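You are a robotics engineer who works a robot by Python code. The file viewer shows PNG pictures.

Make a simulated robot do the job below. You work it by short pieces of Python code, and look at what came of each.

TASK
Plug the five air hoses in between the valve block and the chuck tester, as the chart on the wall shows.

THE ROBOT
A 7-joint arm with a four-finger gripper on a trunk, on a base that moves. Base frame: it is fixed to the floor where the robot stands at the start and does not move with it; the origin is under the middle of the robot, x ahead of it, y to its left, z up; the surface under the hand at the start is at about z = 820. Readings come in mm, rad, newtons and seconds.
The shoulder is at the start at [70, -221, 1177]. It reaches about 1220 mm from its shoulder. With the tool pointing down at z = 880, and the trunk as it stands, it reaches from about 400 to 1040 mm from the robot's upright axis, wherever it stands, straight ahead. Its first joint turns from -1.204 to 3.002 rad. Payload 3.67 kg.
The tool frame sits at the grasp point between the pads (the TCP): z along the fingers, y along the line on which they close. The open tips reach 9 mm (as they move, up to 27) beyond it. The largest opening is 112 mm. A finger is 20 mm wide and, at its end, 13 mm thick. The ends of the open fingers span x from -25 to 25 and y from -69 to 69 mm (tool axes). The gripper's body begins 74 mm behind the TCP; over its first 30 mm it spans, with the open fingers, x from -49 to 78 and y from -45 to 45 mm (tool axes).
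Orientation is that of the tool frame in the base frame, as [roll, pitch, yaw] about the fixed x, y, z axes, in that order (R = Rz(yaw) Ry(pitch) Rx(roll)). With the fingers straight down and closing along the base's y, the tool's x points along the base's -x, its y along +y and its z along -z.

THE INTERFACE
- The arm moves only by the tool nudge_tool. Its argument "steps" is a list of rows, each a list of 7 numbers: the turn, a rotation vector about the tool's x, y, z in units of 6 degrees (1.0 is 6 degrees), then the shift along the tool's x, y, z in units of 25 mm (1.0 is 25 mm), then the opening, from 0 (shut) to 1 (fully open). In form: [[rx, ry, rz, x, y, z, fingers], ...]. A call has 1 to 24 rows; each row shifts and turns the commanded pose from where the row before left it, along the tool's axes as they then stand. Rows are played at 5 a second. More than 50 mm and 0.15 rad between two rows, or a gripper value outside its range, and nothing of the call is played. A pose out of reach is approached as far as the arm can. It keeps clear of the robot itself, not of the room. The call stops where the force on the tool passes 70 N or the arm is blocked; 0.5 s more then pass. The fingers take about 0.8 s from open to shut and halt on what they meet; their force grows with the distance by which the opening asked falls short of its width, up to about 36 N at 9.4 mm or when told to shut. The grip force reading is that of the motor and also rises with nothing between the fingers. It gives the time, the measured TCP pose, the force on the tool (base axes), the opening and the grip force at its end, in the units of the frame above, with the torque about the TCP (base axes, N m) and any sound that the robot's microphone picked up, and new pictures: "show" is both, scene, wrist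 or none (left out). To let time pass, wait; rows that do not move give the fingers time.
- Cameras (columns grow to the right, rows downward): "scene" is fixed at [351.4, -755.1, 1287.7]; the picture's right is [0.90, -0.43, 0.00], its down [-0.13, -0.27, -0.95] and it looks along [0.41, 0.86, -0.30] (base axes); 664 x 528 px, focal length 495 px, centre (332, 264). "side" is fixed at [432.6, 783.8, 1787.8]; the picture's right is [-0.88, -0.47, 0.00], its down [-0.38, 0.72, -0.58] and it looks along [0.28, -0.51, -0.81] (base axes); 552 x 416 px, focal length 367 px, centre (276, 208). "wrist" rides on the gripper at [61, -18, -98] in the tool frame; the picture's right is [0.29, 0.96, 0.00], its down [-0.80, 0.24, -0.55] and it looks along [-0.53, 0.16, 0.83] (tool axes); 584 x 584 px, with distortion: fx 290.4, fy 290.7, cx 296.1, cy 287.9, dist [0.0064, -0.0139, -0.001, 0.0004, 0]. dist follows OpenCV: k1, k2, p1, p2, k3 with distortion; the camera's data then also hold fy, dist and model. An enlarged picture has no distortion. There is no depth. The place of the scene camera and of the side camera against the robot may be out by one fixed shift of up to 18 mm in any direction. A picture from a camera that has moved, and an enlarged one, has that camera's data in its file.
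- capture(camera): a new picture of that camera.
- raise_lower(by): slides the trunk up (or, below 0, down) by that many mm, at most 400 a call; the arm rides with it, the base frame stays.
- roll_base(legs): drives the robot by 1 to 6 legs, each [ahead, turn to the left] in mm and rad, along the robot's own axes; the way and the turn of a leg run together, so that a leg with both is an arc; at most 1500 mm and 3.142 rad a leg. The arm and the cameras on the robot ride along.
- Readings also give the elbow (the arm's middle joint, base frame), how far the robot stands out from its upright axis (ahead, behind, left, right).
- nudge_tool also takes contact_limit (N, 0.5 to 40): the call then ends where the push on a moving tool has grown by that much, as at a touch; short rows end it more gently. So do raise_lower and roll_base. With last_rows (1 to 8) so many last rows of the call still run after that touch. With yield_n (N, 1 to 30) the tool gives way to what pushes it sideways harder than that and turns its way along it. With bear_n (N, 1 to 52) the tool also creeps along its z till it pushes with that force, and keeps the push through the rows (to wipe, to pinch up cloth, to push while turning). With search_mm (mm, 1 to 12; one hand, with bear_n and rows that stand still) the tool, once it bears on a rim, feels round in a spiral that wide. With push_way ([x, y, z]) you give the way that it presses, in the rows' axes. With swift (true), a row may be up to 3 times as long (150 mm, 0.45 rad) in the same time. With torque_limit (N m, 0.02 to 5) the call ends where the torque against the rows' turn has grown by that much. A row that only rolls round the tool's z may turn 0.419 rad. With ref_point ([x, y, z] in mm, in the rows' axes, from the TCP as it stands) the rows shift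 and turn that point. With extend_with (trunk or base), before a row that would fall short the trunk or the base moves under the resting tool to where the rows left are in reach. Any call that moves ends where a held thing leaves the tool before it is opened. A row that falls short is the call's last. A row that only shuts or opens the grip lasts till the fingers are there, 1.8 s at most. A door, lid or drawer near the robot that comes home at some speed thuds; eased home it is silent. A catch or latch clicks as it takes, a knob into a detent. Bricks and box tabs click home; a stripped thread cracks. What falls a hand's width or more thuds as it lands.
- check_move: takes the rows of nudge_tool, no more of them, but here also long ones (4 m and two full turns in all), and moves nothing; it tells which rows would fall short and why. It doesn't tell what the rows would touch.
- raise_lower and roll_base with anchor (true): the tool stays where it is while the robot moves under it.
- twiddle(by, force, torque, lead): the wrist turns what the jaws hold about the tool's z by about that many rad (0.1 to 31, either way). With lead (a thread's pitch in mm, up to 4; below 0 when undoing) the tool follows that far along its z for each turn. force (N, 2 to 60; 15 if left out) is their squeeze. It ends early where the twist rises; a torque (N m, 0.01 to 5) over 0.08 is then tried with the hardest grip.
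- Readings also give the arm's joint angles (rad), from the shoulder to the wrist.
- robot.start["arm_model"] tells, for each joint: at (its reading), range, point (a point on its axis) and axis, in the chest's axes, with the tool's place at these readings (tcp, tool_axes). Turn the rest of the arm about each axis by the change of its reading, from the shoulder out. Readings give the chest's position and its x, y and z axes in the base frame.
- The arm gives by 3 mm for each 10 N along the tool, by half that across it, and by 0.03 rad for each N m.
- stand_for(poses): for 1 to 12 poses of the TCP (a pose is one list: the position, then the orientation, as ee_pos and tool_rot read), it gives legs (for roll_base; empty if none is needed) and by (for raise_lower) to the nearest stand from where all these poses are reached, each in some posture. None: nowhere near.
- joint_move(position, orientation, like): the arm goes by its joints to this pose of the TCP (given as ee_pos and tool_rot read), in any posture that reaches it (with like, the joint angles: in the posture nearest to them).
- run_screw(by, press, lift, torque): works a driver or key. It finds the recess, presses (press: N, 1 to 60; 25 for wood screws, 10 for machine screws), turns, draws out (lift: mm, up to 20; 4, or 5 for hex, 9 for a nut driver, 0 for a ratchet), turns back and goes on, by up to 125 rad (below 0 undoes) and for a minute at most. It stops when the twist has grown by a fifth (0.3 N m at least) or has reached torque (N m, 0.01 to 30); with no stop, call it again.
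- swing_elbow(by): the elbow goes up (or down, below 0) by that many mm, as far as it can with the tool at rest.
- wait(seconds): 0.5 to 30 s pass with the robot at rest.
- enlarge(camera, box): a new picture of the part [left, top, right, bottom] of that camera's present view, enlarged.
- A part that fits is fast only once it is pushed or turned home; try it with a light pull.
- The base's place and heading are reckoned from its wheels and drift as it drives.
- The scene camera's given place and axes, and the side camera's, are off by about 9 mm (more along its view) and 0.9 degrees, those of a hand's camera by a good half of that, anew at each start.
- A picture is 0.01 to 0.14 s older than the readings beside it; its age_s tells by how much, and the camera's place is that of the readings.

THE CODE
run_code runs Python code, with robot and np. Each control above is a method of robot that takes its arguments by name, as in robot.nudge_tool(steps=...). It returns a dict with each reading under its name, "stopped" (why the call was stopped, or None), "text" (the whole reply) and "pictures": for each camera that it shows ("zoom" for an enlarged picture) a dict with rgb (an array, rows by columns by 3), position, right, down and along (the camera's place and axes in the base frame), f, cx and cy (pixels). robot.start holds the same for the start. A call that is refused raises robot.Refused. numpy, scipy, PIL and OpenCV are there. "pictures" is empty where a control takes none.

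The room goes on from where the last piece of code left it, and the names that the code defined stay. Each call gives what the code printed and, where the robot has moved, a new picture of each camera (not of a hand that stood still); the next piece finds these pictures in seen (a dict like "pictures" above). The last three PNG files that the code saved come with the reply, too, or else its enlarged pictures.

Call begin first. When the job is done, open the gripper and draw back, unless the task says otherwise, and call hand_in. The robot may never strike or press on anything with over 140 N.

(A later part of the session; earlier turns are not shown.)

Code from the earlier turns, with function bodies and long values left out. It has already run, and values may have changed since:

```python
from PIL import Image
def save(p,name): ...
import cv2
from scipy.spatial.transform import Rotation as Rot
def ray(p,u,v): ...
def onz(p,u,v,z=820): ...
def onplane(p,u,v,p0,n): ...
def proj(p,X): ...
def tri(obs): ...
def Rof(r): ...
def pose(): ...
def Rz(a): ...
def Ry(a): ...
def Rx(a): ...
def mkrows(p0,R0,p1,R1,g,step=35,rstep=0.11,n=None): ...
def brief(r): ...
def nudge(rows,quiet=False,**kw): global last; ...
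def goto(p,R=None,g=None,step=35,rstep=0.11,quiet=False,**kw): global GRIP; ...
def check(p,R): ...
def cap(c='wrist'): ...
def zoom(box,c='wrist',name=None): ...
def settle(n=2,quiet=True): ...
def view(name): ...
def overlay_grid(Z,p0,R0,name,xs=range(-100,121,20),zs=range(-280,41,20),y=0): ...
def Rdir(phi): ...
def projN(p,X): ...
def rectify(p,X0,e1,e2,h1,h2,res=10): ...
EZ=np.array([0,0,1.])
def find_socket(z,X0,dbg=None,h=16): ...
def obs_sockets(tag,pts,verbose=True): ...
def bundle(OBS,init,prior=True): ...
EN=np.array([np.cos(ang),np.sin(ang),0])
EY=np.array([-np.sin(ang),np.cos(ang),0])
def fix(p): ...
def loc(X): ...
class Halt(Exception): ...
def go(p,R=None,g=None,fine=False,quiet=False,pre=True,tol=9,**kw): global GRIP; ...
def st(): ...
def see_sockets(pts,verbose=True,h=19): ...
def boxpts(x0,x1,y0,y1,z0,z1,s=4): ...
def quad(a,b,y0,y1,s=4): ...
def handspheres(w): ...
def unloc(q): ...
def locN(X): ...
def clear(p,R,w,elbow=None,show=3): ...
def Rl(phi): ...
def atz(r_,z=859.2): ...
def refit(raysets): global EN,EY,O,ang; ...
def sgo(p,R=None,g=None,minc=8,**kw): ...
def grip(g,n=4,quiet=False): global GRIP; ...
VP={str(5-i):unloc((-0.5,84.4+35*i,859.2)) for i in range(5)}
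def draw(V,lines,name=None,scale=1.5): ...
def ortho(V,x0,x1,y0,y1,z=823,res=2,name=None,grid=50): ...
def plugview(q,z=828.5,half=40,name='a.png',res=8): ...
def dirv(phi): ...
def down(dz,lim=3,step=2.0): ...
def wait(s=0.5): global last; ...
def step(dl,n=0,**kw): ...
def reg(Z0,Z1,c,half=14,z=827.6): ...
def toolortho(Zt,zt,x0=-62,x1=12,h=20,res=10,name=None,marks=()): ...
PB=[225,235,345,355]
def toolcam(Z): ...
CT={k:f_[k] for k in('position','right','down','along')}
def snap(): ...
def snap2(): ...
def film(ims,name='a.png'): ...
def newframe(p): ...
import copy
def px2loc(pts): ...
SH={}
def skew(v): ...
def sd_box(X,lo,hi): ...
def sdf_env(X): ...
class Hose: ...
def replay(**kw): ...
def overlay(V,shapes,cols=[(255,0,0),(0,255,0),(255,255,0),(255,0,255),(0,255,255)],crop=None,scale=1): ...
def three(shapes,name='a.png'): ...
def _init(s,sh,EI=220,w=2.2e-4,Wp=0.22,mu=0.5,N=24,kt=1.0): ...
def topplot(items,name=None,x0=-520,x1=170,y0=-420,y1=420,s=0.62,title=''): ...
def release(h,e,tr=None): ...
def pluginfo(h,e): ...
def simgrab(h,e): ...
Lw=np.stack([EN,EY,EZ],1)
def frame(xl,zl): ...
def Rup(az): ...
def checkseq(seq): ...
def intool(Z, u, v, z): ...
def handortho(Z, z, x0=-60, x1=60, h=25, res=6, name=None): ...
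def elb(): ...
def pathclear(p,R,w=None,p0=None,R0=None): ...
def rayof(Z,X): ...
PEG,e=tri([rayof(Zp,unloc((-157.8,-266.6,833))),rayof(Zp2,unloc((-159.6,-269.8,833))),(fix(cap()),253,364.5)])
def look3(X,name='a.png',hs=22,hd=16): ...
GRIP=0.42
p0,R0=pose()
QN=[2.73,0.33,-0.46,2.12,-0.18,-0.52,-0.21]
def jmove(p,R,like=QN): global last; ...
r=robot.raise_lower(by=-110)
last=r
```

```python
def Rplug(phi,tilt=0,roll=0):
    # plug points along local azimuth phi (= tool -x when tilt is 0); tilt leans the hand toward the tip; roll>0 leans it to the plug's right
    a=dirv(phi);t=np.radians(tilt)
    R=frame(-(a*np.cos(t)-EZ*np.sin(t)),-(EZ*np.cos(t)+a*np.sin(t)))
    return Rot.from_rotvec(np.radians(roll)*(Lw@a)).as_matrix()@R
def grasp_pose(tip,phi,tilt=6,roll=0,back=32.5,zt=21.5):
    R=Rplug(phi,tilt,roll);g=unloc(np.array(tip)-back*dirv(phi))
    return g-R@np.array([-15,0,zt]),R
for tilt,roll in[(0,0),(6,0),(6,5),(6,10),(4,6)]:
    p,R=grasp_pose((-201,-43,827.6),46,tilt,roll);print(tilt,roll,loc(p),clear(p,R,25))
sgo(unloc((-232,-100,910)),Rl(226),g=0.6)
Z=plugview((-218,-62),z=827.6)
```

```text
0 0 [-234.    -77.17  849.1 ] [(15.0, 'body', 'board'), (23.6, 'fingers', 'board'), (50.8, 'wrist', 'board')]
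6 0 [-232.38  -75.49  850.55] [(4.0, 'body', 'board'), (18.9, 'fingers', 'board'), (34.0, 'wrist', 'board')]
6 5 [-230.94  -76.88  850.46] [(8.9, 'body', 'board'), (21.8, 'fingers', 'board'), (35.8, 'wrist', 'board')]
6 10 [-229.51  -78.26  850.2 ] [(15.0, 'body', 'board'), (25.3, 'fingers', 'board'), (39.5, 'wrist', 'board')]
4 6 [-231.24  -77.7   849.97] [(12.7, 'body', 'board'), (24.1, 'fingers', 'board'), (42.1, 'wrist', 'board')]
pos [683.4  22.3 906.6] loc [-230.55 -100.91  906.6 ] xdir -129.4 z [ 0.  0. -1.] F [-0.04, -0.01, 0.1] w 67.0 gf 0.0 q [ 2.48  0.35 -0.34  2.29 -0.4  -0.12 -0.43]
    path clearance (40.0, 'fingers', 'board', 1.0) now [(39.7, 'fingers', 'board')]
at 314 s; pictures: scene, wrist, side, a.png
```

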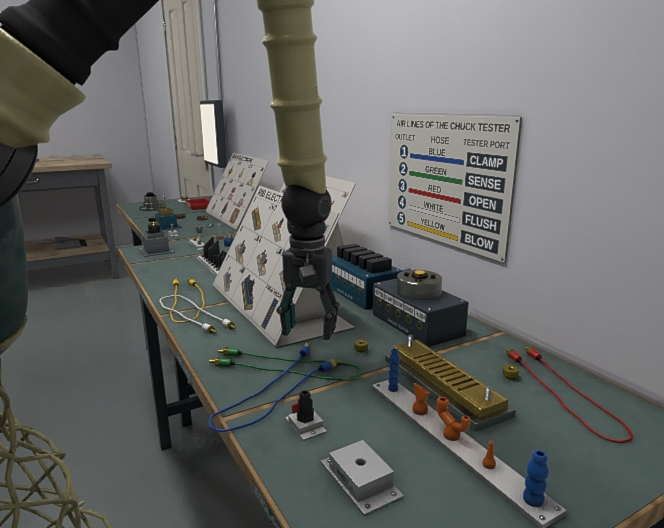

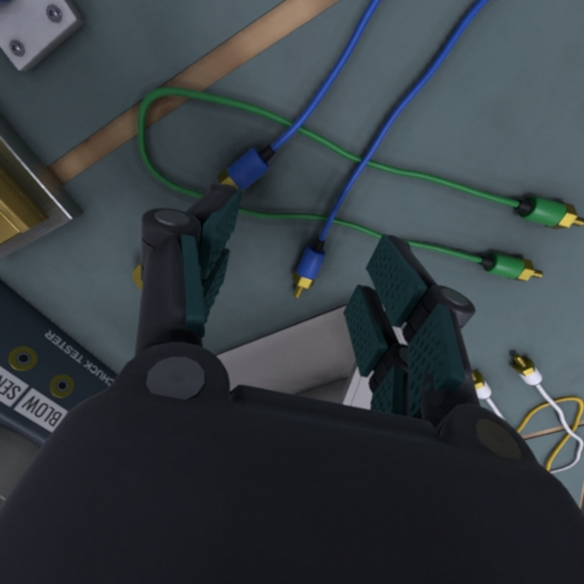

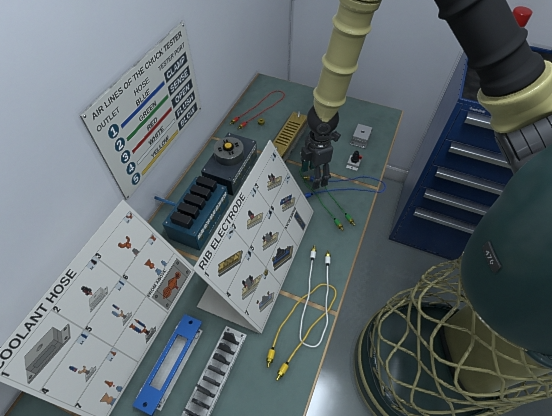

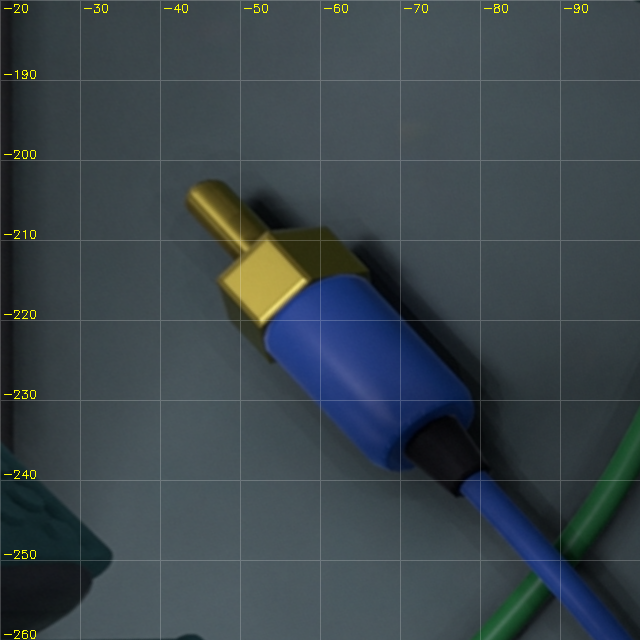

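```python
r=robot.raise_lower(by=-50,anchor=True);last=r
def planeortho(Z,R_,origin,x0=-62,x1=12,h=18,res=9,name=None):
    # plane through origin (tool frame) with axes R_ (columns, tool frame)
    q=dict(Z);q['position']=R_.T@(CT['position']-origin)
    for k in('right','down','along'): q[k]=R_.T@CT[k]
    return toolortho(q,0,x0,x1,h,res,name)
HELD={}
def plugpic(name=None):
    Z=zoom(PB);return planeortho(Z,HELD['B'],HELD['o'],name=name)
def take(tip,phi,tilt=5,roll=0,back=31.5,op=0.23,minc=6,zax=827.6,lift=25,touch=True):
    p,R=grasp_pose((tip[0],tip[1],zax),phi,tilt,roll,back)
    grip(op,4,quiet=True)
    sgo(p+EZ*22,R,minc=minc,step=15,quiet=True)
    c=pathclear(p,R);print('clear',c)
    if c[0]<minc: raise Halt(str(c))
    go(p+EZ*7,R,quiet=True,step=8)
    i0=handortho(zoom(PB),zax,-62,12,18,9)
    if touch:
        down(11,lim=3,step=1.0);print('touch z',pose()[0][2],'planned',p[2],last['force'])
        step((0,0,1.3),2)
    else: step((0,0,-7),2)
    z1=pose()[0][2]
    grip(0.04,6)
    p0,R0=pose();a=Lw@dirv(phi)
    HELD['B']=R0.T@np.stack([-a,np.cross(-EZ,-a),-EZ],1);HELD['o']=R0.T@(EZ*(zax-(z1+p0[2])/2));HELD['tilt']=tilt;HELD['roll']=roll
    i1=plugpic()
    for k in range(int(lift/8)): step((0,0,8),0)
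    settle();st();i2=plugpic()
    Image.fromarray(np.hstack([i0,i1,i2])).save('a.png');print(HELD['o'])
take((-203.6,-44.6),43.2,tilt=5,roll=6,back=30.5)
```

```text
clear (11.5, 'body', 'board', 1.0)
t 320.4 pos [677.5, 50.6, 856.5] rot [3.039, -0.086, -2.304] F [0.8, -1.1, 1.3] T [-0.04, -0.06, 0.0] w 25.9 gf 0.5 STOP: stopped in row 3: the force on the tool changed by as much as was asked; the commanded pose now lies on the row's line, as far along as the tool got
   > joints allow a turn about the tool's z of: [4.887, -3.316]
   > stopped in row 3: the force on the tool changed by as much as was asked; the commanded pose now lies on the row's line, as far along as the tool got
touch z 856.5 planned 850.2010293620381 [0.8, -1.1, 1.3]
pos [678.3  47.3 858.6] loc [-233.72  -75.59  858.6 ] xdir -132.0 z [-0.13  0.01 -0.99] F [-0.1, -0.39, 2.71] w 12.8 gf 28.2 q [ 2.47  0.39 -0.26  2.22 -0.35 -0.32 -0.39]
t 323.7 pos [677.4, 47.1, 866.0] rot [3.039, -0.085, -2.304] F [-0.4, -0.1, -0.4] T [0.01, 0.0, 0.01] w 5.3 gf 0.0 STOP: stopped in row 1: the held thing left the tool; the commanded pose is now the measured one
   > joints allow a turn about the tool's z of: [4.887, -3.316]
   > stopped in row 1: the held thing left the tool; the commanded pose is now the measured one
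pos [677.3  46.6 880.9] loc [-234.77  -76.21  880.9 ] xdir -132.0 z [-0.13  0.01 -0.99] F [0.26, -0.01, 0.25] w 5.3 gf 0.1 q [ 2.52  0.39 -0.28  2.24 -0.35 -0.36 -0.4 ]
[-2.6  -3.13 30.38]
at 325 s; pictures: scene, wrist, side, a.png
```

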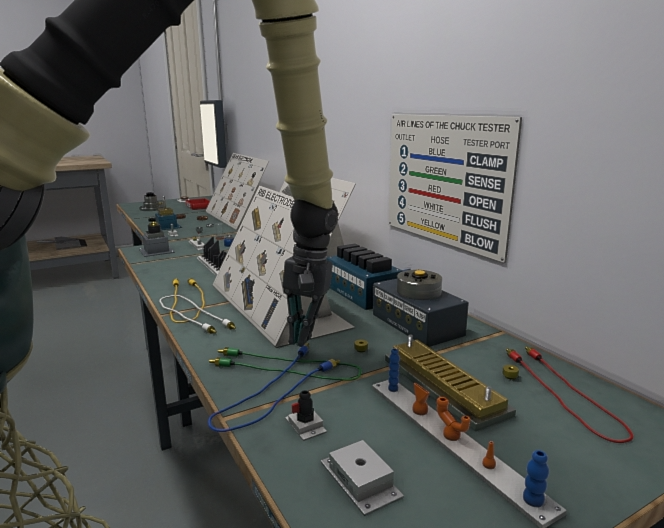

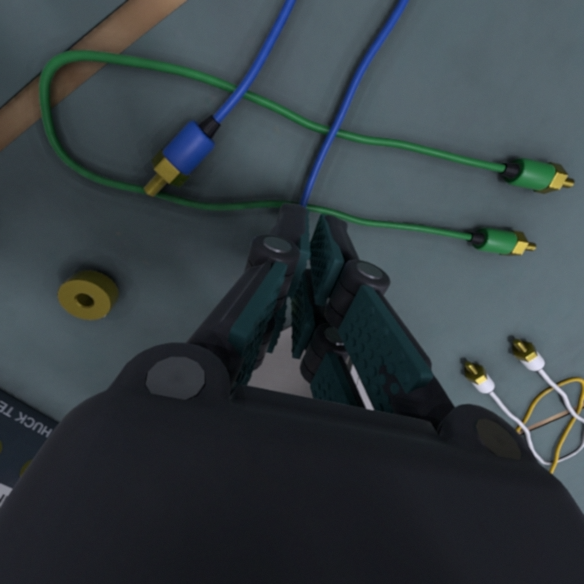

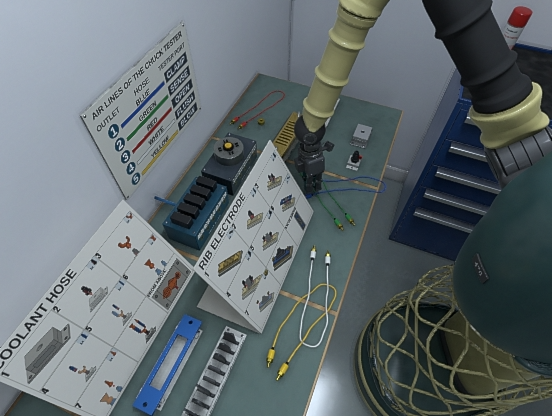

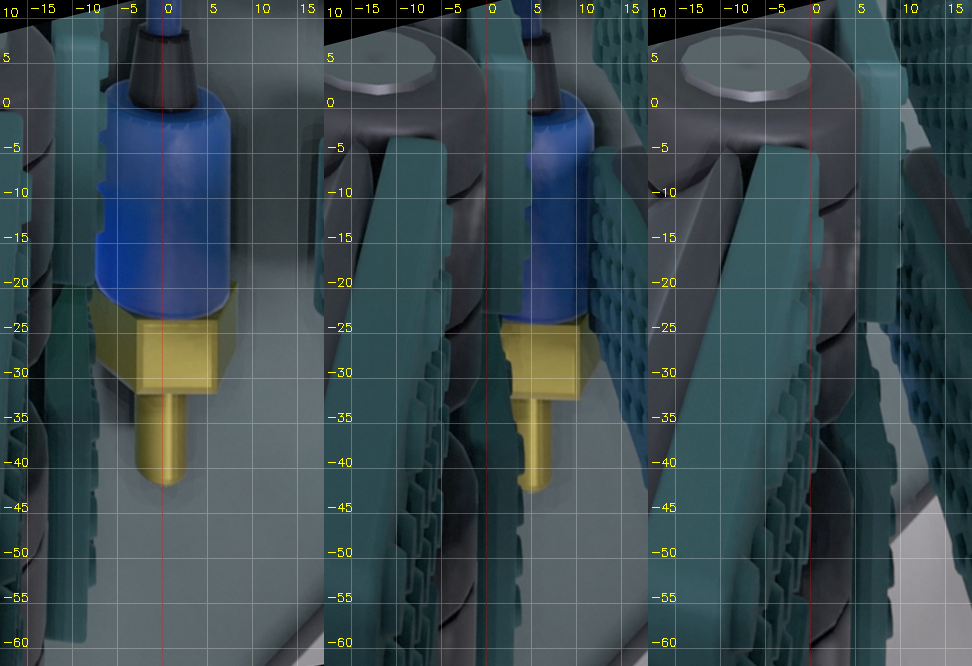

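```python
GR={}
def aimpic(name='a.png'):
    p0,R0=pose();ex=R0[:,0]*[1,1,0];ex/=np.linalg.norm(ex)
    a=-(R0@GR['axis']);a[2]=0;a/=np.linalg.norm(a)
    Bw=np.stack([a,np.cross(-EZ,a),-EZ],1)
    tipw=R0@(np.array([-15,1.3,21.5])+GR['back']*GR['axis']);tipw[2]=GR['zax']-p0[2]
    GR['Bw']=Bw
    Z=zoom([215,185,375,345])
    im=planeortho(Z,R0.T@Bw,R0.T@tipw,x0=-12,x1=66,h=22,res=8)
    f=lambda x,y:(int((y+22)*8),int((66-x)*8))
    for x0,x1,r_ in[(0,13.5,2.8),(22,43,7.6)]:
        for s_ in(-1,1): cv2.line(im,f(x0,s_*r_),f(x1,s_*r_),(0,255,0),1)
    cv2.line(im,f(-1,-2),f(-1,2),(0,255,0),1)
    if name: Image.fromarray(im).save(name)
    return im
def hover(tip,phi,tilt=5,roll=0,back=31.5,op=0.25,minc=6,zax=827.6,h=22):
    p,R=grasp_pose((tip[0],tip[1],zax),phi,tilt,roll,back)
    GR.update(p=p,R=R,back=back,zax=zax,minc=minc,axis=R.T@(Lw@dirv(phi)),tilt=tilt,roll=roll)
    if abs(GRIP-op)>0.01: grip(op,4,quiet=True)
    sgo(p+EZ*h,R,minc=minc,step=15);print('at grasp',pathclear(p,R))
    return aimpic()
def fixaim(x,y,dang=0):
    # plug tip seen at (x,y) in the aim picture (silhouette end = x-1), its rear end dang degrees toward +y
    p0,R0=pose();Bw=GR['Bw'];tipw=p0+R0@(np.array([-15,1.3,21.5])+GR['back']*GR['axis'])
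    Rr=Rot.from_rotvec(np.radians(dang)*Bw[:,2]).as_matrix()
    p1=tipw+Bw@np.array([x,y,0])+Rr@(p0-tipw)
    nudge(mkrows(p0,R0,p1,Rr@R0,GRIP)+[[0,0,0,0,0,0,GRIP]]*3,quiet=True)
def closeon(lift=24,tol=3.2):
    p0,R0=pose();zp=GR['p'][2]
    step((0,0,(zp+14-p0[2])),1);i0=aimpic(None)
    r=down(18,lim=3.5,step=1.0);zt=pose()[0][2];print('touch z',zt,'planned',round(zp,1),last['force'])
    if zt>zp+tol-1.3:
        step((0,0,4),2);Image.fromarray(np.hstack([i0,aimpic(None)])).save('a.png');raise Halt('early touch')
    step((0,0,1.3),2);z1=pose()[0][2]
    grip(0.04,6)
    p0,R0=pose();HELD.update(GR);HELD['B']=R0.T@GR['Bw']
    o=np.array([-15,1.3,21.5])+GR['back']*GR['axis'];o+=R0.T@EZ*(GR['zax']-(z1+p0[2])/2-(R0@o)[2]);HELD['o']=o
    i1=plugpic()
    for k in range(int(lift/8)): step((0,0,8),0)
    settle();st();i2=plugpic();print('tip in tool',o)
    Image.fromarray(np.hstack([i0,i1,i2])).save('a.png')
def plugpic(name=None):
    im=planeortho(zoom([215,215,355,355]),HELD['B'],HELD['o'],x0=-12,x1=66,h=16,res=8)
    if name: Image.fromarray(im).save(name)
    return im
hover((-203.6,-44.6),43.2,tilt=5,roll=6,back=30.5);
```

```text
pos [678.2  45.3 872.2] loc [-233.97  -77.58  872.2 ] xdir -132.0 z [-0.13  0.01 -0.99] F [0.16, -0.35, -0.45] w 28.1 gf 0.1 q [ 2.5   0.39 -0.27  2.23 -0.35 -0.35 -0.4 ]
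    path clearance (14.7, 'body', 'board', 1.0) now [(16.1, 'body', 'board')]
at grasp (11.5, 'body', 'board', 1.0)
at 328 s; pictures: scene, wrist, side, a.png
```

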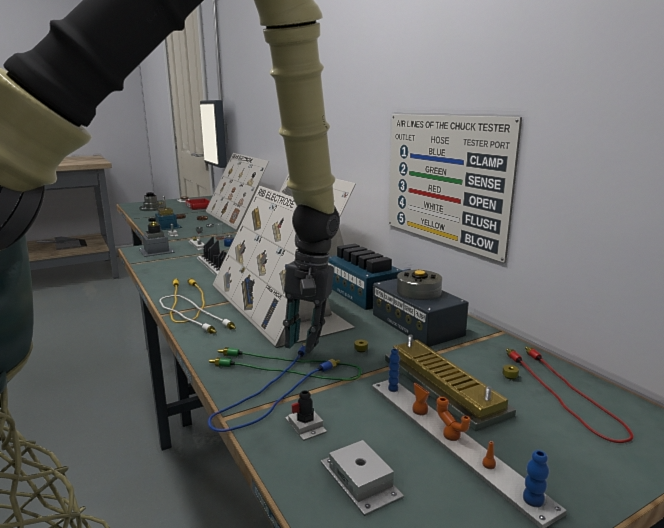

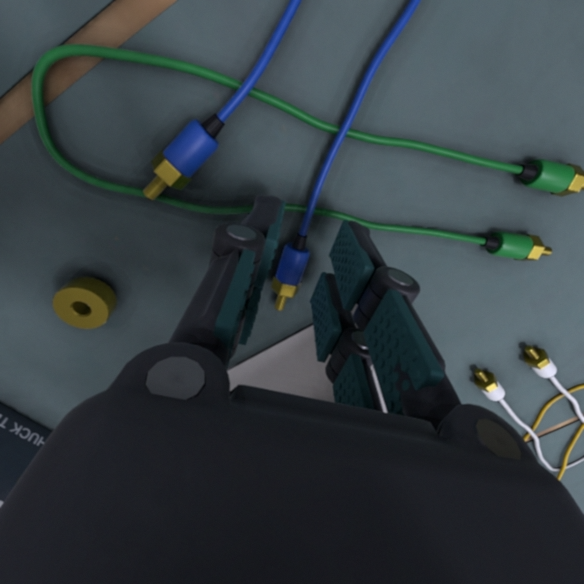

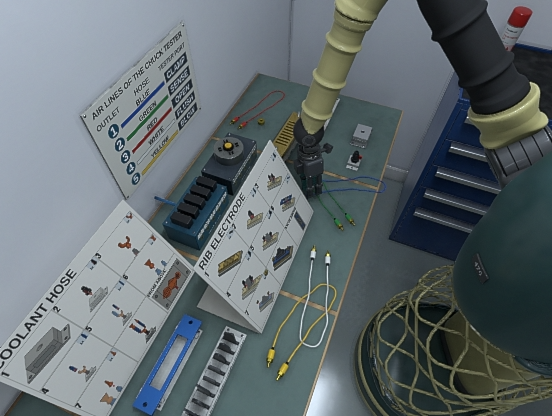

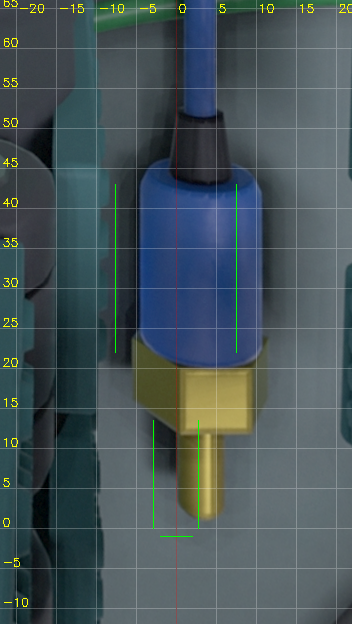

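```python
fixaim(2,3,0)
closeon()
```

```text
t 332.5 pos [674.5, 46.1, 852.2] rot [3.039, -0.086, -2.304] F [-0.6, -0.3, 1.3] T [-0.04, -0.01, 0.0] w 28.1 gf 0.1 STOP: stopped in row 13: the force on the tool changed by as much as was asked; the commanded pose now lies on the row's line, as far along as the tool got
   > joints allow a turn about the tool's z of: [4.887, -3.316]
   > stopped in row 13: the force on the tool changed by as much as was asked; the commanded pose now lies on the row's line, as far along as the tool got
touch z 852.2 planned 850.2 [-0.6, -0.3, 1.3]
Traceback (most recent call last):
  File "code67", line 3, in <module>
    closeon()
    ~~~~~~~^^
  File "code66", line 34, in closeon
    step((0,0,4),2);Image.fromarray(np.hstack([i0,aimpic(None)])).save('a.png');raise Halt('early touch')
                                                                                ^^^^^^^^^^^^^^^^^^^^^^^^^
Halt: early touch
at 333 s; pictures: scene, wrist, side, a.png
```

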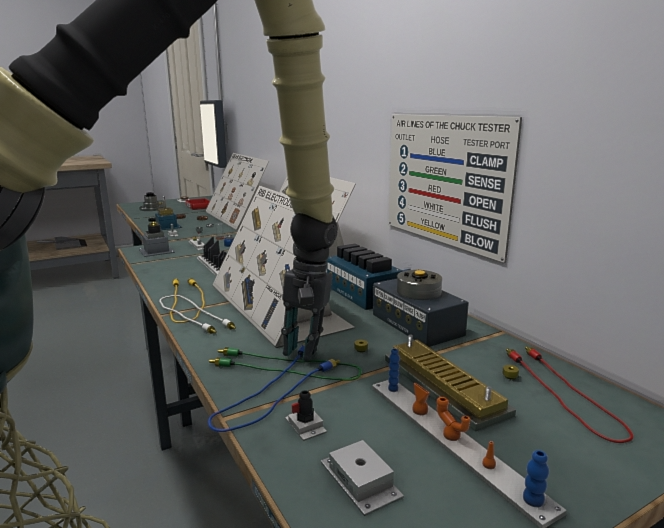

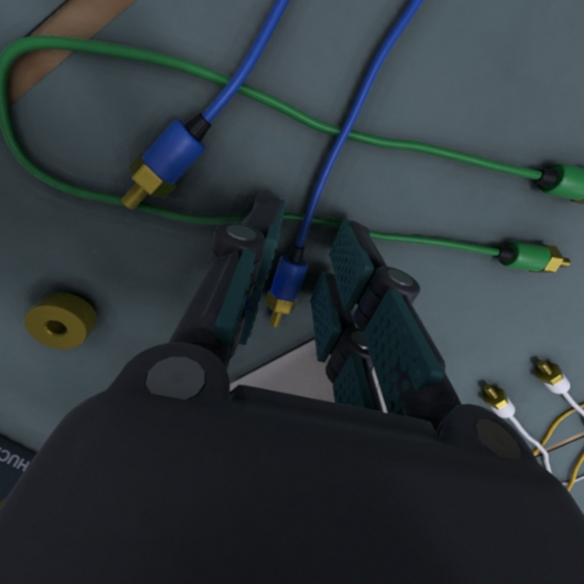

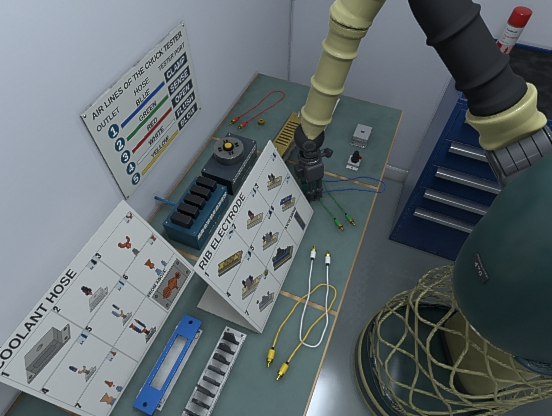

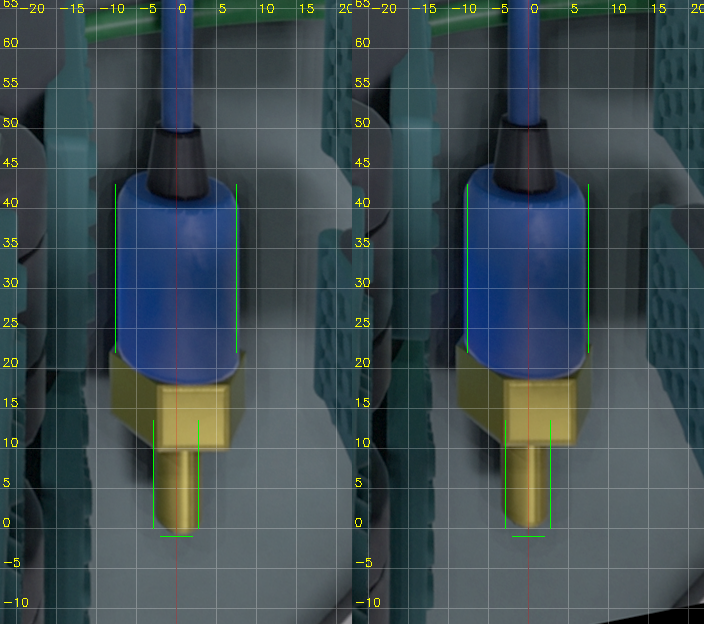

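```python
def touchz(R,w):
    C=np.array([[sx*25,sy*(w/2+11),27.7] for sx in(-1,1) for sy in(-1,1)]);return 820-(C@R.T)[:,2].min()
def closeon(lift=24,tol=2.0,gap=0.9):
    p0,R0=pose();zp=touchz(R0,last['grip_width'])+GR['zax']-827.6
    if p0[2]>zp+15: step((0,0,(zp+13-p0[2])),1)
    i0=aimpic(None)
    r=down(18,lim=3.5,step=1.0);zt=pose()[0][2];print('touch z',zt,'planned',round(zp,1),last['force'])
    if zt>zp+tol:
        step((0,0,4),2);Image.fromarray(np.hstack([i0,aimpic(None)])).save('a.png');raise Halt('early touch')
    step((0,0,gap),2);z1=pose()[0][2]
    grip(0.04,6)
    p0,R0=pose();HELD.update(GR);HELD['B']=R0.T@GR['Bw']
    zz=(z1+zt+gap+zp+gap)/3
    o=np.array([-15,1.3,21.5])+GR['back']*GR['axis'];o+=R0.T@EZ*(GR['zax']-zz-(R0@o)[2]);HELD['o']=o
    i1=plugpic()
    for k in range(int(lift/8)): step((0,0,8),0)
    settle();st();i2=plugpic();print('tip in tool',o)
    Image.fromarray(np.hstack([i0,i1,i2])).save('a.png')
p0,R0=pose();R1=Rplug(43.2,5,3);g=np.array([-15,1.3,25.]);p1=p0+R0@g-R1@g
print(clear(p1-EZ*5,R1,28))
nudge(mkrows(p0,R0,p1,R1,GRIP)+[[0,0,0,0,0,0,GRIP]]*2,quiet=True);GR['roll']=3;GR['R']=R1
closeon()
```

```text
[(7.2, 'body', 'board'), (18.3, 'fingers', 'board'), (38.9, 'wrist', 'board')]
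t 336.3 pos [673.4, 48.3, 850.7] rot [3.086, -0.088, -2.305] F [-1.7, 0.8, 0.8] T [0.0, -0.03, -0.03] w 28.1 gf 0.2 STOP: stopped in row 7: the force on the tool changed by as much as was asked; the commanded pose now lies on the row's line, as far along as the tool got
   > joints allow a turn about the tool's z of: [4.887, -3.491]
   > stopped in row 7: the force on the tool changed by as much as was asked; the commanded pose now lies on the row's line, as far along as the tool got
touch z 850.7 planned 851.1 [-1.7, 0.8, 0.8]
pos [674.2  48.9 851.3] loc [-237.68  -73.68  851.3 ] xdir -131.9 z [-0.1  -0.02 -0.99] F [-0.8, 0.38, 0.65] w 17.5 gf 35.3 q [ 2.44  0.34 -0.27  2.24 -0.35 -0.26 -0.37]
pos [675.8  48.8 874.6] loc [-236.1  -73.9  874.6] xdir -132.0 z [-0.1  -0.03 -0.99] F [-0.32, -0.45, -0.4] w 17.5 gf 35.6 q [ 2.5   0.33 -0.28  2.25 -0.35 -0.3  -0.38]
tip in tool [-45.52   1.21  20.46]
at 341 s; pictures: scene, wrist, side, a.png
```

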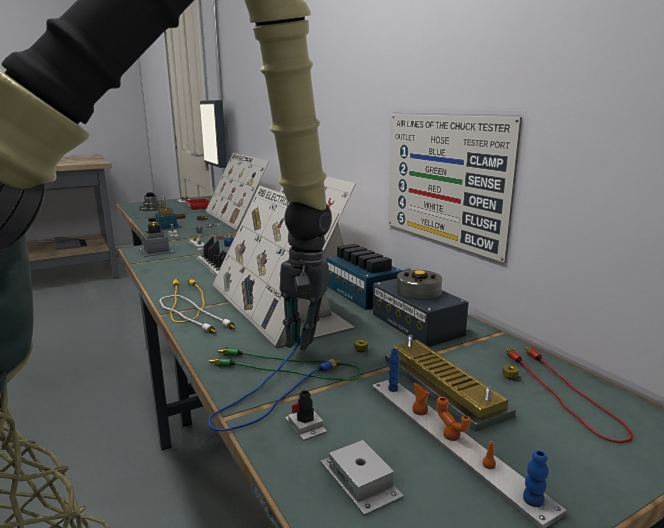

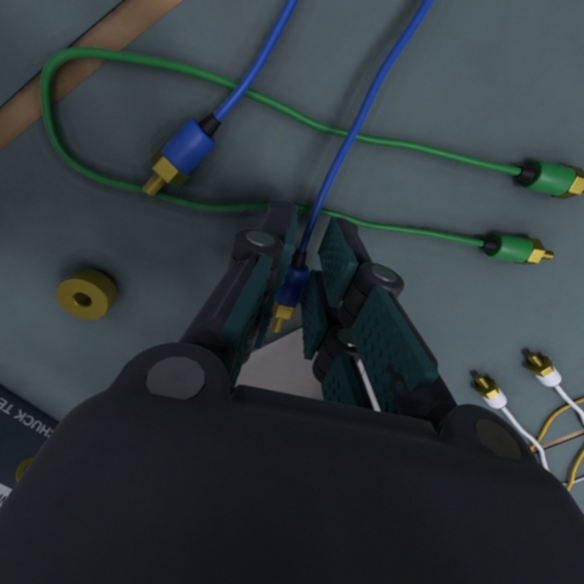

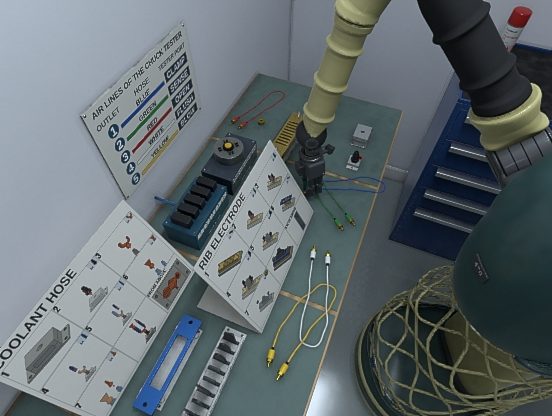

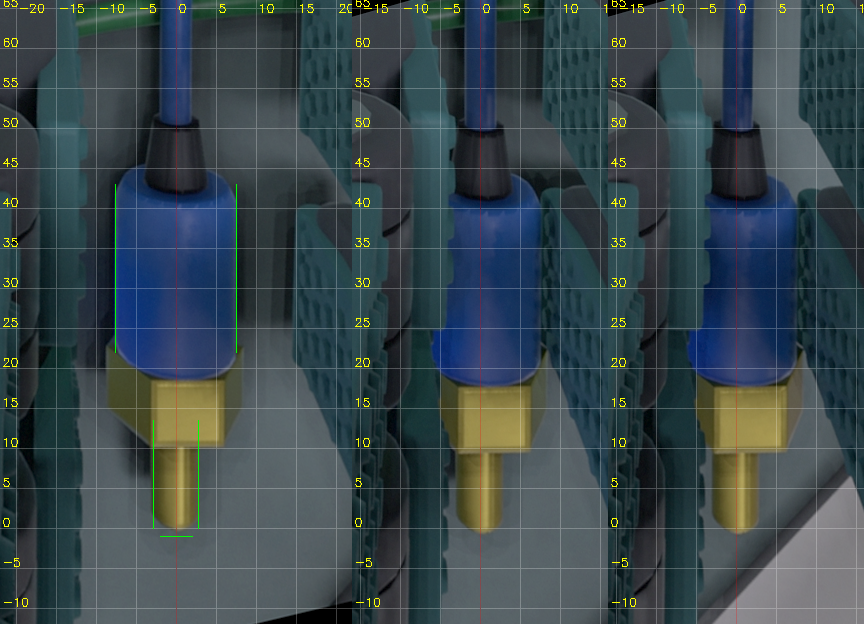

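```python
KW=dict(EI=230,mu=0.45)
def place(h,e,tip,phi,tr=None):
    if e not in h.hold: h.grab(e)
    cur=pluginfo(h,e)[1];h.carry(e,np.array(tip,float),(phi-cur+180)%360-180,trace=tr)
def mkhose(name,A,B):
    # rest shape laid rigidly near the two plugs, then the plugs moved to where they are seen
    h=Hose(SH[name],**KW);X=h.nodes();d=-h.R[0][:,0]+h.R[-1][:,0];d2=dirv(A[1])+dirv(B[1])
    Rr=Rz(np.degrees(np.arctan2(d2[1],d2[0])-np.arctan2(d[1],d[0])));c=(X[0]+X[-1])/2;c2=np.r_[(np.array(A[0][:2])+B[0][:2])/2,827.6]
    h.x0=c2+Rr@(h.x0-c);h.R=Rr@h.R
    h.grab(0);h.grab(-1);place(h,0,np.r_[A[0][:2],827.6],A[1]);place(h,-1,np.r_[B[0][:2],827.6],B[1]);h.hold={}
    for i in range(3): h.solve()
    return h
def heldpose(tcp,phi,roll=0): return unloc(tcp),Rplug(phi,HELD['tilt'],roll)
def plan(h,e,path,w=18,title='',c=(0,0,255),extra=[]):
    tr=[];p0,R0=pose();worst=[]
    if e not in h.hold: h.grab(e)
    for wp in path:
        p,R=heldpose(*wp);worst.append(pathclear(p,R,w,p0,R0)[:3]);p0,R0=p,R
        place(h,e,loc(p+R@HELD['o']),wp[1],tr)
    print(worst);print('other plug',pluginfo(h,-1-e),'max z',h.nodes()[:,2].max())
    return topplot(extra+[(tr,c)],title=title)
h=mkhose('blue',((-186,-135),9),((-204,-45),43))
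PATH=[((-228,-95,930),45),((-130,-95,965),55),((-55,-60,975),70),((-50,60,975),75),((-50,200,960),70),((-54,215,900),45),((-52,224.4,880),0)]
im=plan(h,-1,PATH);Hb=h
h2=copy.deepcopy(h);place(h2,-1,(13,224.4,859.2),0);tr=[];q,phi=simgrab(h2,0)
for q_,ph in[(q+(0,0,50),phi),((-110,-80,915),0),((-55,-35,881),0),((-35,-35,881),0)]: h2.to(0,q_,ph,tr)
Image.fromarray(np.hstack([im,topplot([(tr,(0,0,255))])])).save('a.png')
```

```text
[(20.3, 'body', 'board'), (18.6, 'body', 'board'), (8.8, 'body', 'board'), (15.8, 'body', 'board'), (19.2, 'body', 'board'), (19.5, 'body', 'board'), (21.3, 'fingers', 'valve')]
other plug (array([-181.69, -179.27,  827.41]), -37.43905696364421) max z 899.979643846321
at 341 s; pictures: a.png
```

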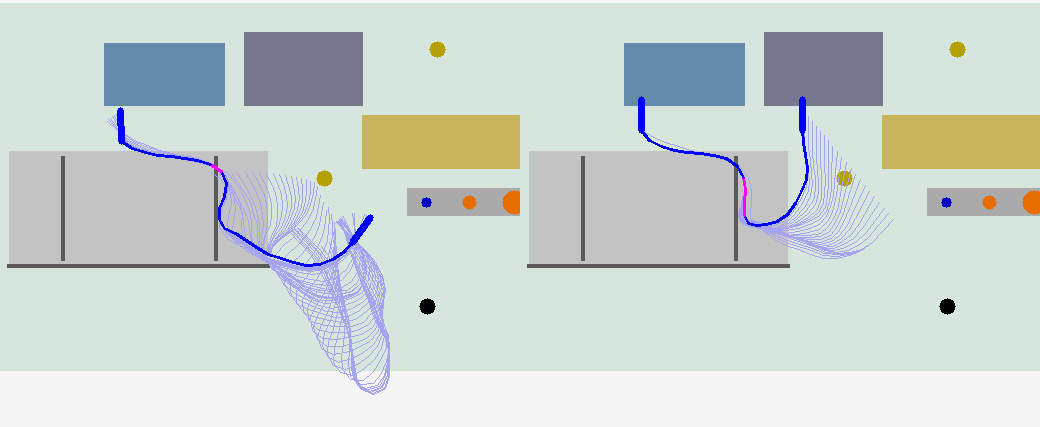

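```python
def hgo(tcp,phi,roll=0,**kw):
    kw.setdefault('step',10);kw.setdefault('rstep',0.06)
    r=sgo(*heldpose(tcp,phi,roll),**kw)
    if last['grip_width']<14: raise Halt('lost plug')
    return r
def trunk(target):
    # target = travel left upward
    global last
    by=last['trunk travel left (down, up)'][1]-target
    if abs(by)>10: last=robot.raise_lower(by=float(by),anchor=True);settle()
    if last['stopped']: raise Halt(last['stopped'])
def sshot(box=[190,250,450,430],size=(440,350)): return cv2.resize(zoom(box,'scene')['rgb'],size,interpolation=cv2.INTER_AREA)
ims=[]
hgo((-228,-98,930),45,quiet=True);hgo((-130,-100,965),55,quiet=True);ims.append(sshot())
trunk(70);elb()
hgo((-60,-90,975),68,quiet=True);hgo((-48,-20,975),75);ims.append(sshot())
hgo((-48,80,975),75);ims.append(sshot());elb()
Image.fromarray(np.hstack(ims)).save('a.png')
```

```text
elbow [-284.93 -120.59 1635.3 ] [(20.6, 'body', 'board'), (36.7, 'fingers', 'board')] trunk [-770.0, 70.0]
pos [860.  118.1 974.7] loc [-47.12 -18.96 974.7 ] xdir -100.7 z [-0.01 -0.08 -1.  ] F [0.24, 0.2, -0.69] w 17.5 gf 35.7 q [ 2.29  0.38 -0.08  1.81 -0.55 -0.53 -0.71]
    path clearance (21.6, 'body', 'board', 1.0) now [(21.6, 'body', 'board')]
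pos [851.6 219.6 975.8] loc [-47.7   82.89 975.8 ] xdir -100.6 z [-0.02 -0.08 -1.  ] F [-0.06, 0.0, 0.07] w 17.5 gf 35.7 q [ 2.24  0.27  0.02  1.75 -0.48 -0.58 -0.63]
    path clearance (21.1, 'body', 'board', 0.78) now [(21.6, 'body', 'board')]
elbow [-267.81  -35.15 1598.4 ] [(21.6, 'body', 'board'), (41.1, 'fingers', 'board')] trunk [-770.0, 70.0]
at 357 s; pictures: scene, wrist, side, a.png
```

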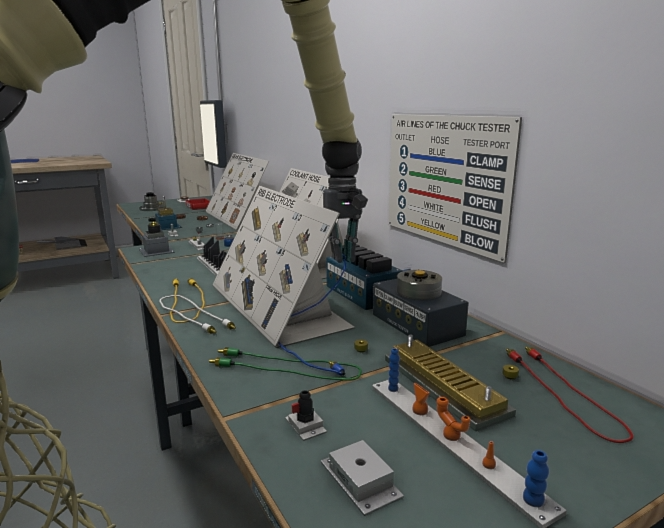

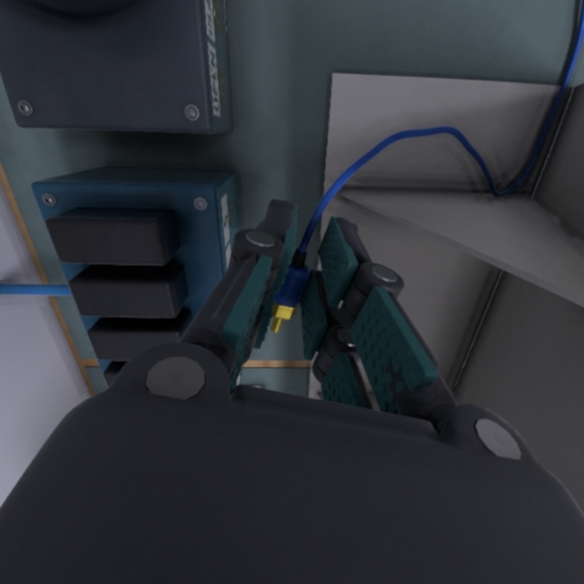

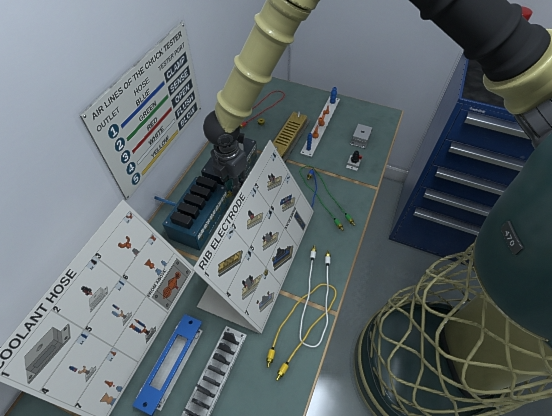

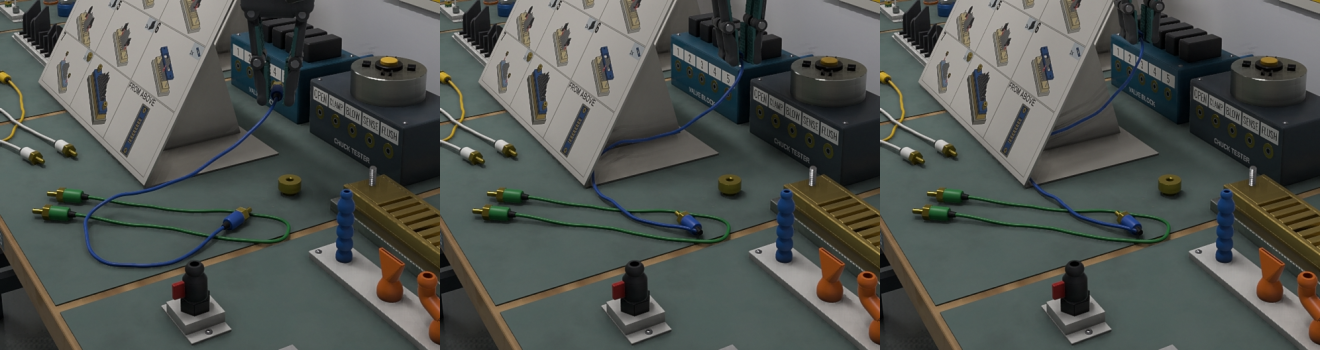

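```python
A=zoom([300,345,370,395],'scene');B=zoom([295,155,340,195],'side')
Image.fromarray(np.hstack([A['rgb'][56:472],B['rgb']])).save('a.png')
```

```text
at 357 s; pictures: a.png
```

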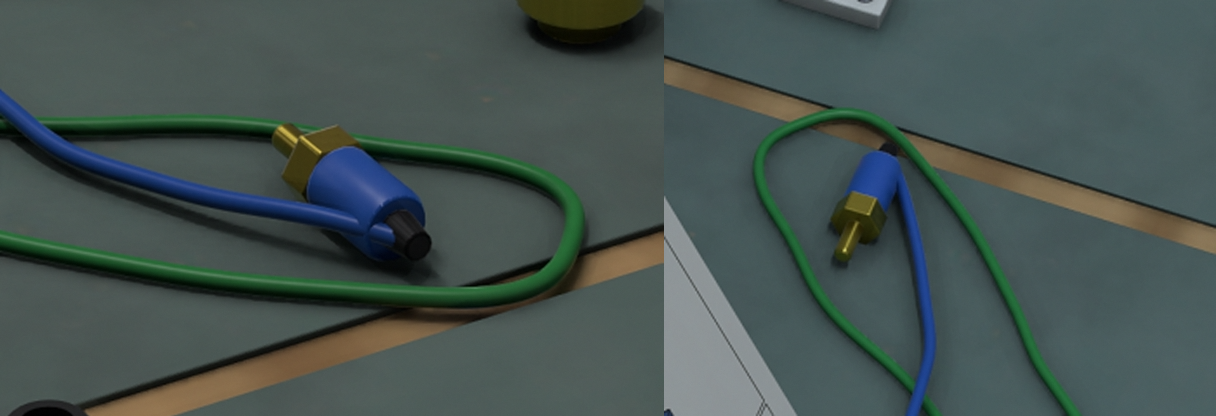

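```python
hgo((-50,200,960),70);elb()
hgo((-54,215,905),45)
def sockpose(X,gap,roll=0):
    R=Rplug(0,HELD['tilt'],roll);return X-EN*gap-R@HELD['o'],R
sgo(*sockpose(VP['1'],8),step=8,rstep=0.06);elb()
def facepic(X=None,name=None,gap=None):
    # the face plane, seen in the plug's frame: origin = where the pin's axis meets the face
    p0,R0=pose();tipw=p0+R0@HELD['o']
    if gap is None: gap=-loc(tipw)[0]-0.3
    Z=zoom([230,285,328,383]);Zt=toolcam(Z)
    o=HELD['o']+R0.T@EN*gap
    im=rectify(Zt,o,R0.T@EY,R0.T@EZ,14,14,14);im=(255*(im/255.)**0.55).astype(np.uint8)
    c=14*14
    for r_ in(3.55,8.75): cv2.circle(im,(c,c),int(r_*14),(255,0,0),1,cv2.LINE_AA)
    cv2.drawMarker(im,(c,c),(255,0,0),cv2.MARKER_CROSS,16,1)
    cv2.putText(im,'gap %.1f  right=+y down=+z 14px/mm'%gap,(4,14),0,0.45,(255,255,0),1)
    raw=cv2.resize((255*(Z['rgb']/255.)**0.6).astype(np.uint8),(393,393),interpolation=cv2.INTER_AREA)
    out=np.hstack([raw,im])
    if name: Image.fromarray(out).save(name)
    return out
f1=facepic();pp=plugpic()
Image.fromarray(np.hstack([f1,cv2.resize(pp,(161,393),interpolation=cv2.INTER_AREA)])).save('a.png')
```

```text
pos [839.3 333.4 958.9] loc [-51.22 197.3  958.9 ] xdir -105.5 z [-0.03 -0.08 -1.  ] F [0.13, -0.26, -0.04] w 17.5 gf 36.1 q [ 2.15  0.13  0.11  1.62 -0.38 -0.63 -0.49]
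    path clearance (19.4, 'body', 'board', 1.0) now [(18.7, 'body', 'board')]
elbow [-268.28   48.63 1567.3 ] [(18.7, 'body', 'board'), (41.5, 'wrist', 'board')] trunk [-770.0, 70.0]
pos [834.7 350.4 904.9] loc [-54.5 214.6 904.9] xdir -130.3 z [-0.06 -0.07 -1.  ] F [0.22, -0.08, -0.28] w 17.5 gf 36.1 q [ 2.06  0.06  0.06  1.56 -0.2  -0.58 -0.18]
    path clearance (19.0, 'body', 'board', 0.2) now [(23.8, 'fingers', 'valve')]
pos [837.7 359.7 883. ] loc [-50.79 223.64 883.  ] xdir -175.7 z [-0.08 -0.01 -1.  ] F [0.33, -0.33, -0.38] w 17.5 gf 35.8 q [ 2.02 -0.01 -0.03  1.53  0.13 -0.57  0.35]
    path clearance (22.5, 'fingers', 'valve', 0.5) now [(23.9, 'fingers', 'valve')]
elbow [-268.88  122.8  1510.6 ] [(23.9, 'fingers', 'valve'), (27.0, 'cam', 'board')] trunk [-770.0, 70.0]
at 367 s; pictures: scene, wrist, side, a.png
```

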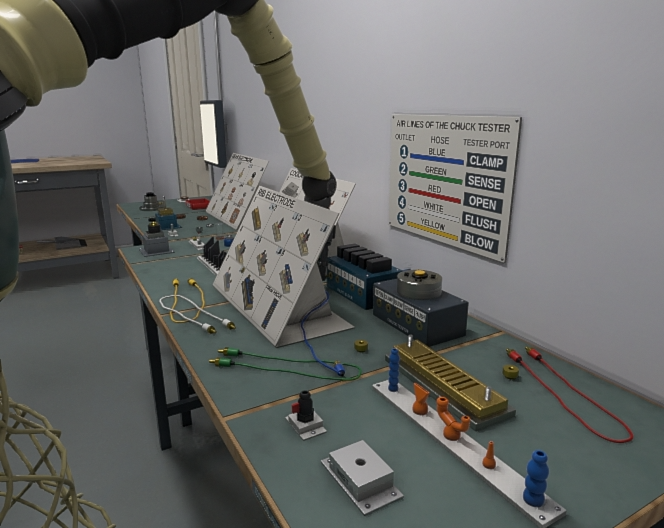

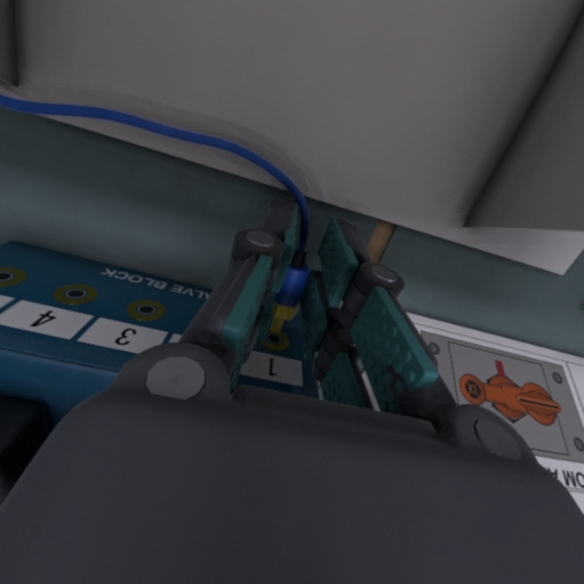

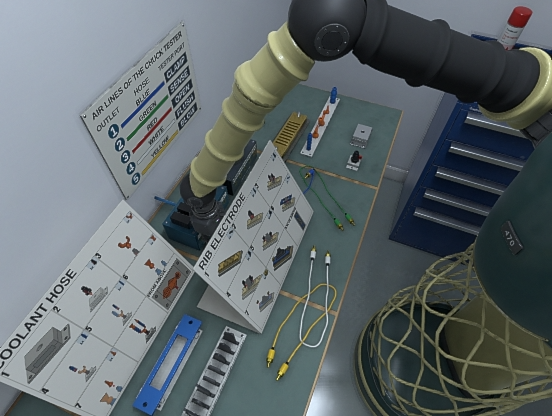

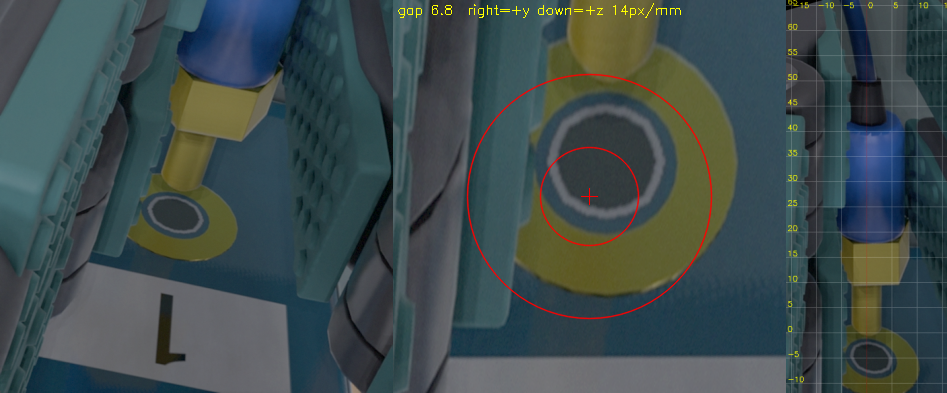

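```python
def tipl(): p0,R0=pose();return loc(p0+R0@HELD['o'])
def Floc(): return Lw.T@np.array(last.get('mean force') or last['force'])
def fwd(d,lim,stp=1.0,**kw):
    p0,R0=pose();r=nudge(mkrows(p0,R0,p0+EN*d,R0,GRIP,step=stp),quiet=True,contact_limit=lim,**kw);return r
_brief=brief
def brief(r):
    known=('t:','ee_pos','tool_rot','force:','ft_torque','grip_width','grasp_force','joint angles','elbow','trunk travel','robot x','stands out','chest','joints allow','mean force')
    print('  t',r['t'],'F',r['force'],[l[:110] for l in r['text'].split('\n') if l.strip() and not l.startswith(known)])
print(tipl())
step((0,1.2,-0.8),2);print(tipl());f1=facepic()
r=fwd(12,4);settle(3);print(tipl(),Floc());f2=facepic(gap=0)
Image.fromarray(np.vstack([f1,f2])).save('a.png')
```

```text
[ -7.1  224.69 858.88]
[ -6.43 225.55 859.48]
  t 370.4 F [-0.8, -0.4, 0.6] ['stopped in row 11: the force on the tool changed by as much as was asked; the commanded pose now lies on the r']
[ -0.4  226.99 858.28] [-1.19 -1.05  0.39]
at 371 s; pictures: scene, wrist, side, a.png
```

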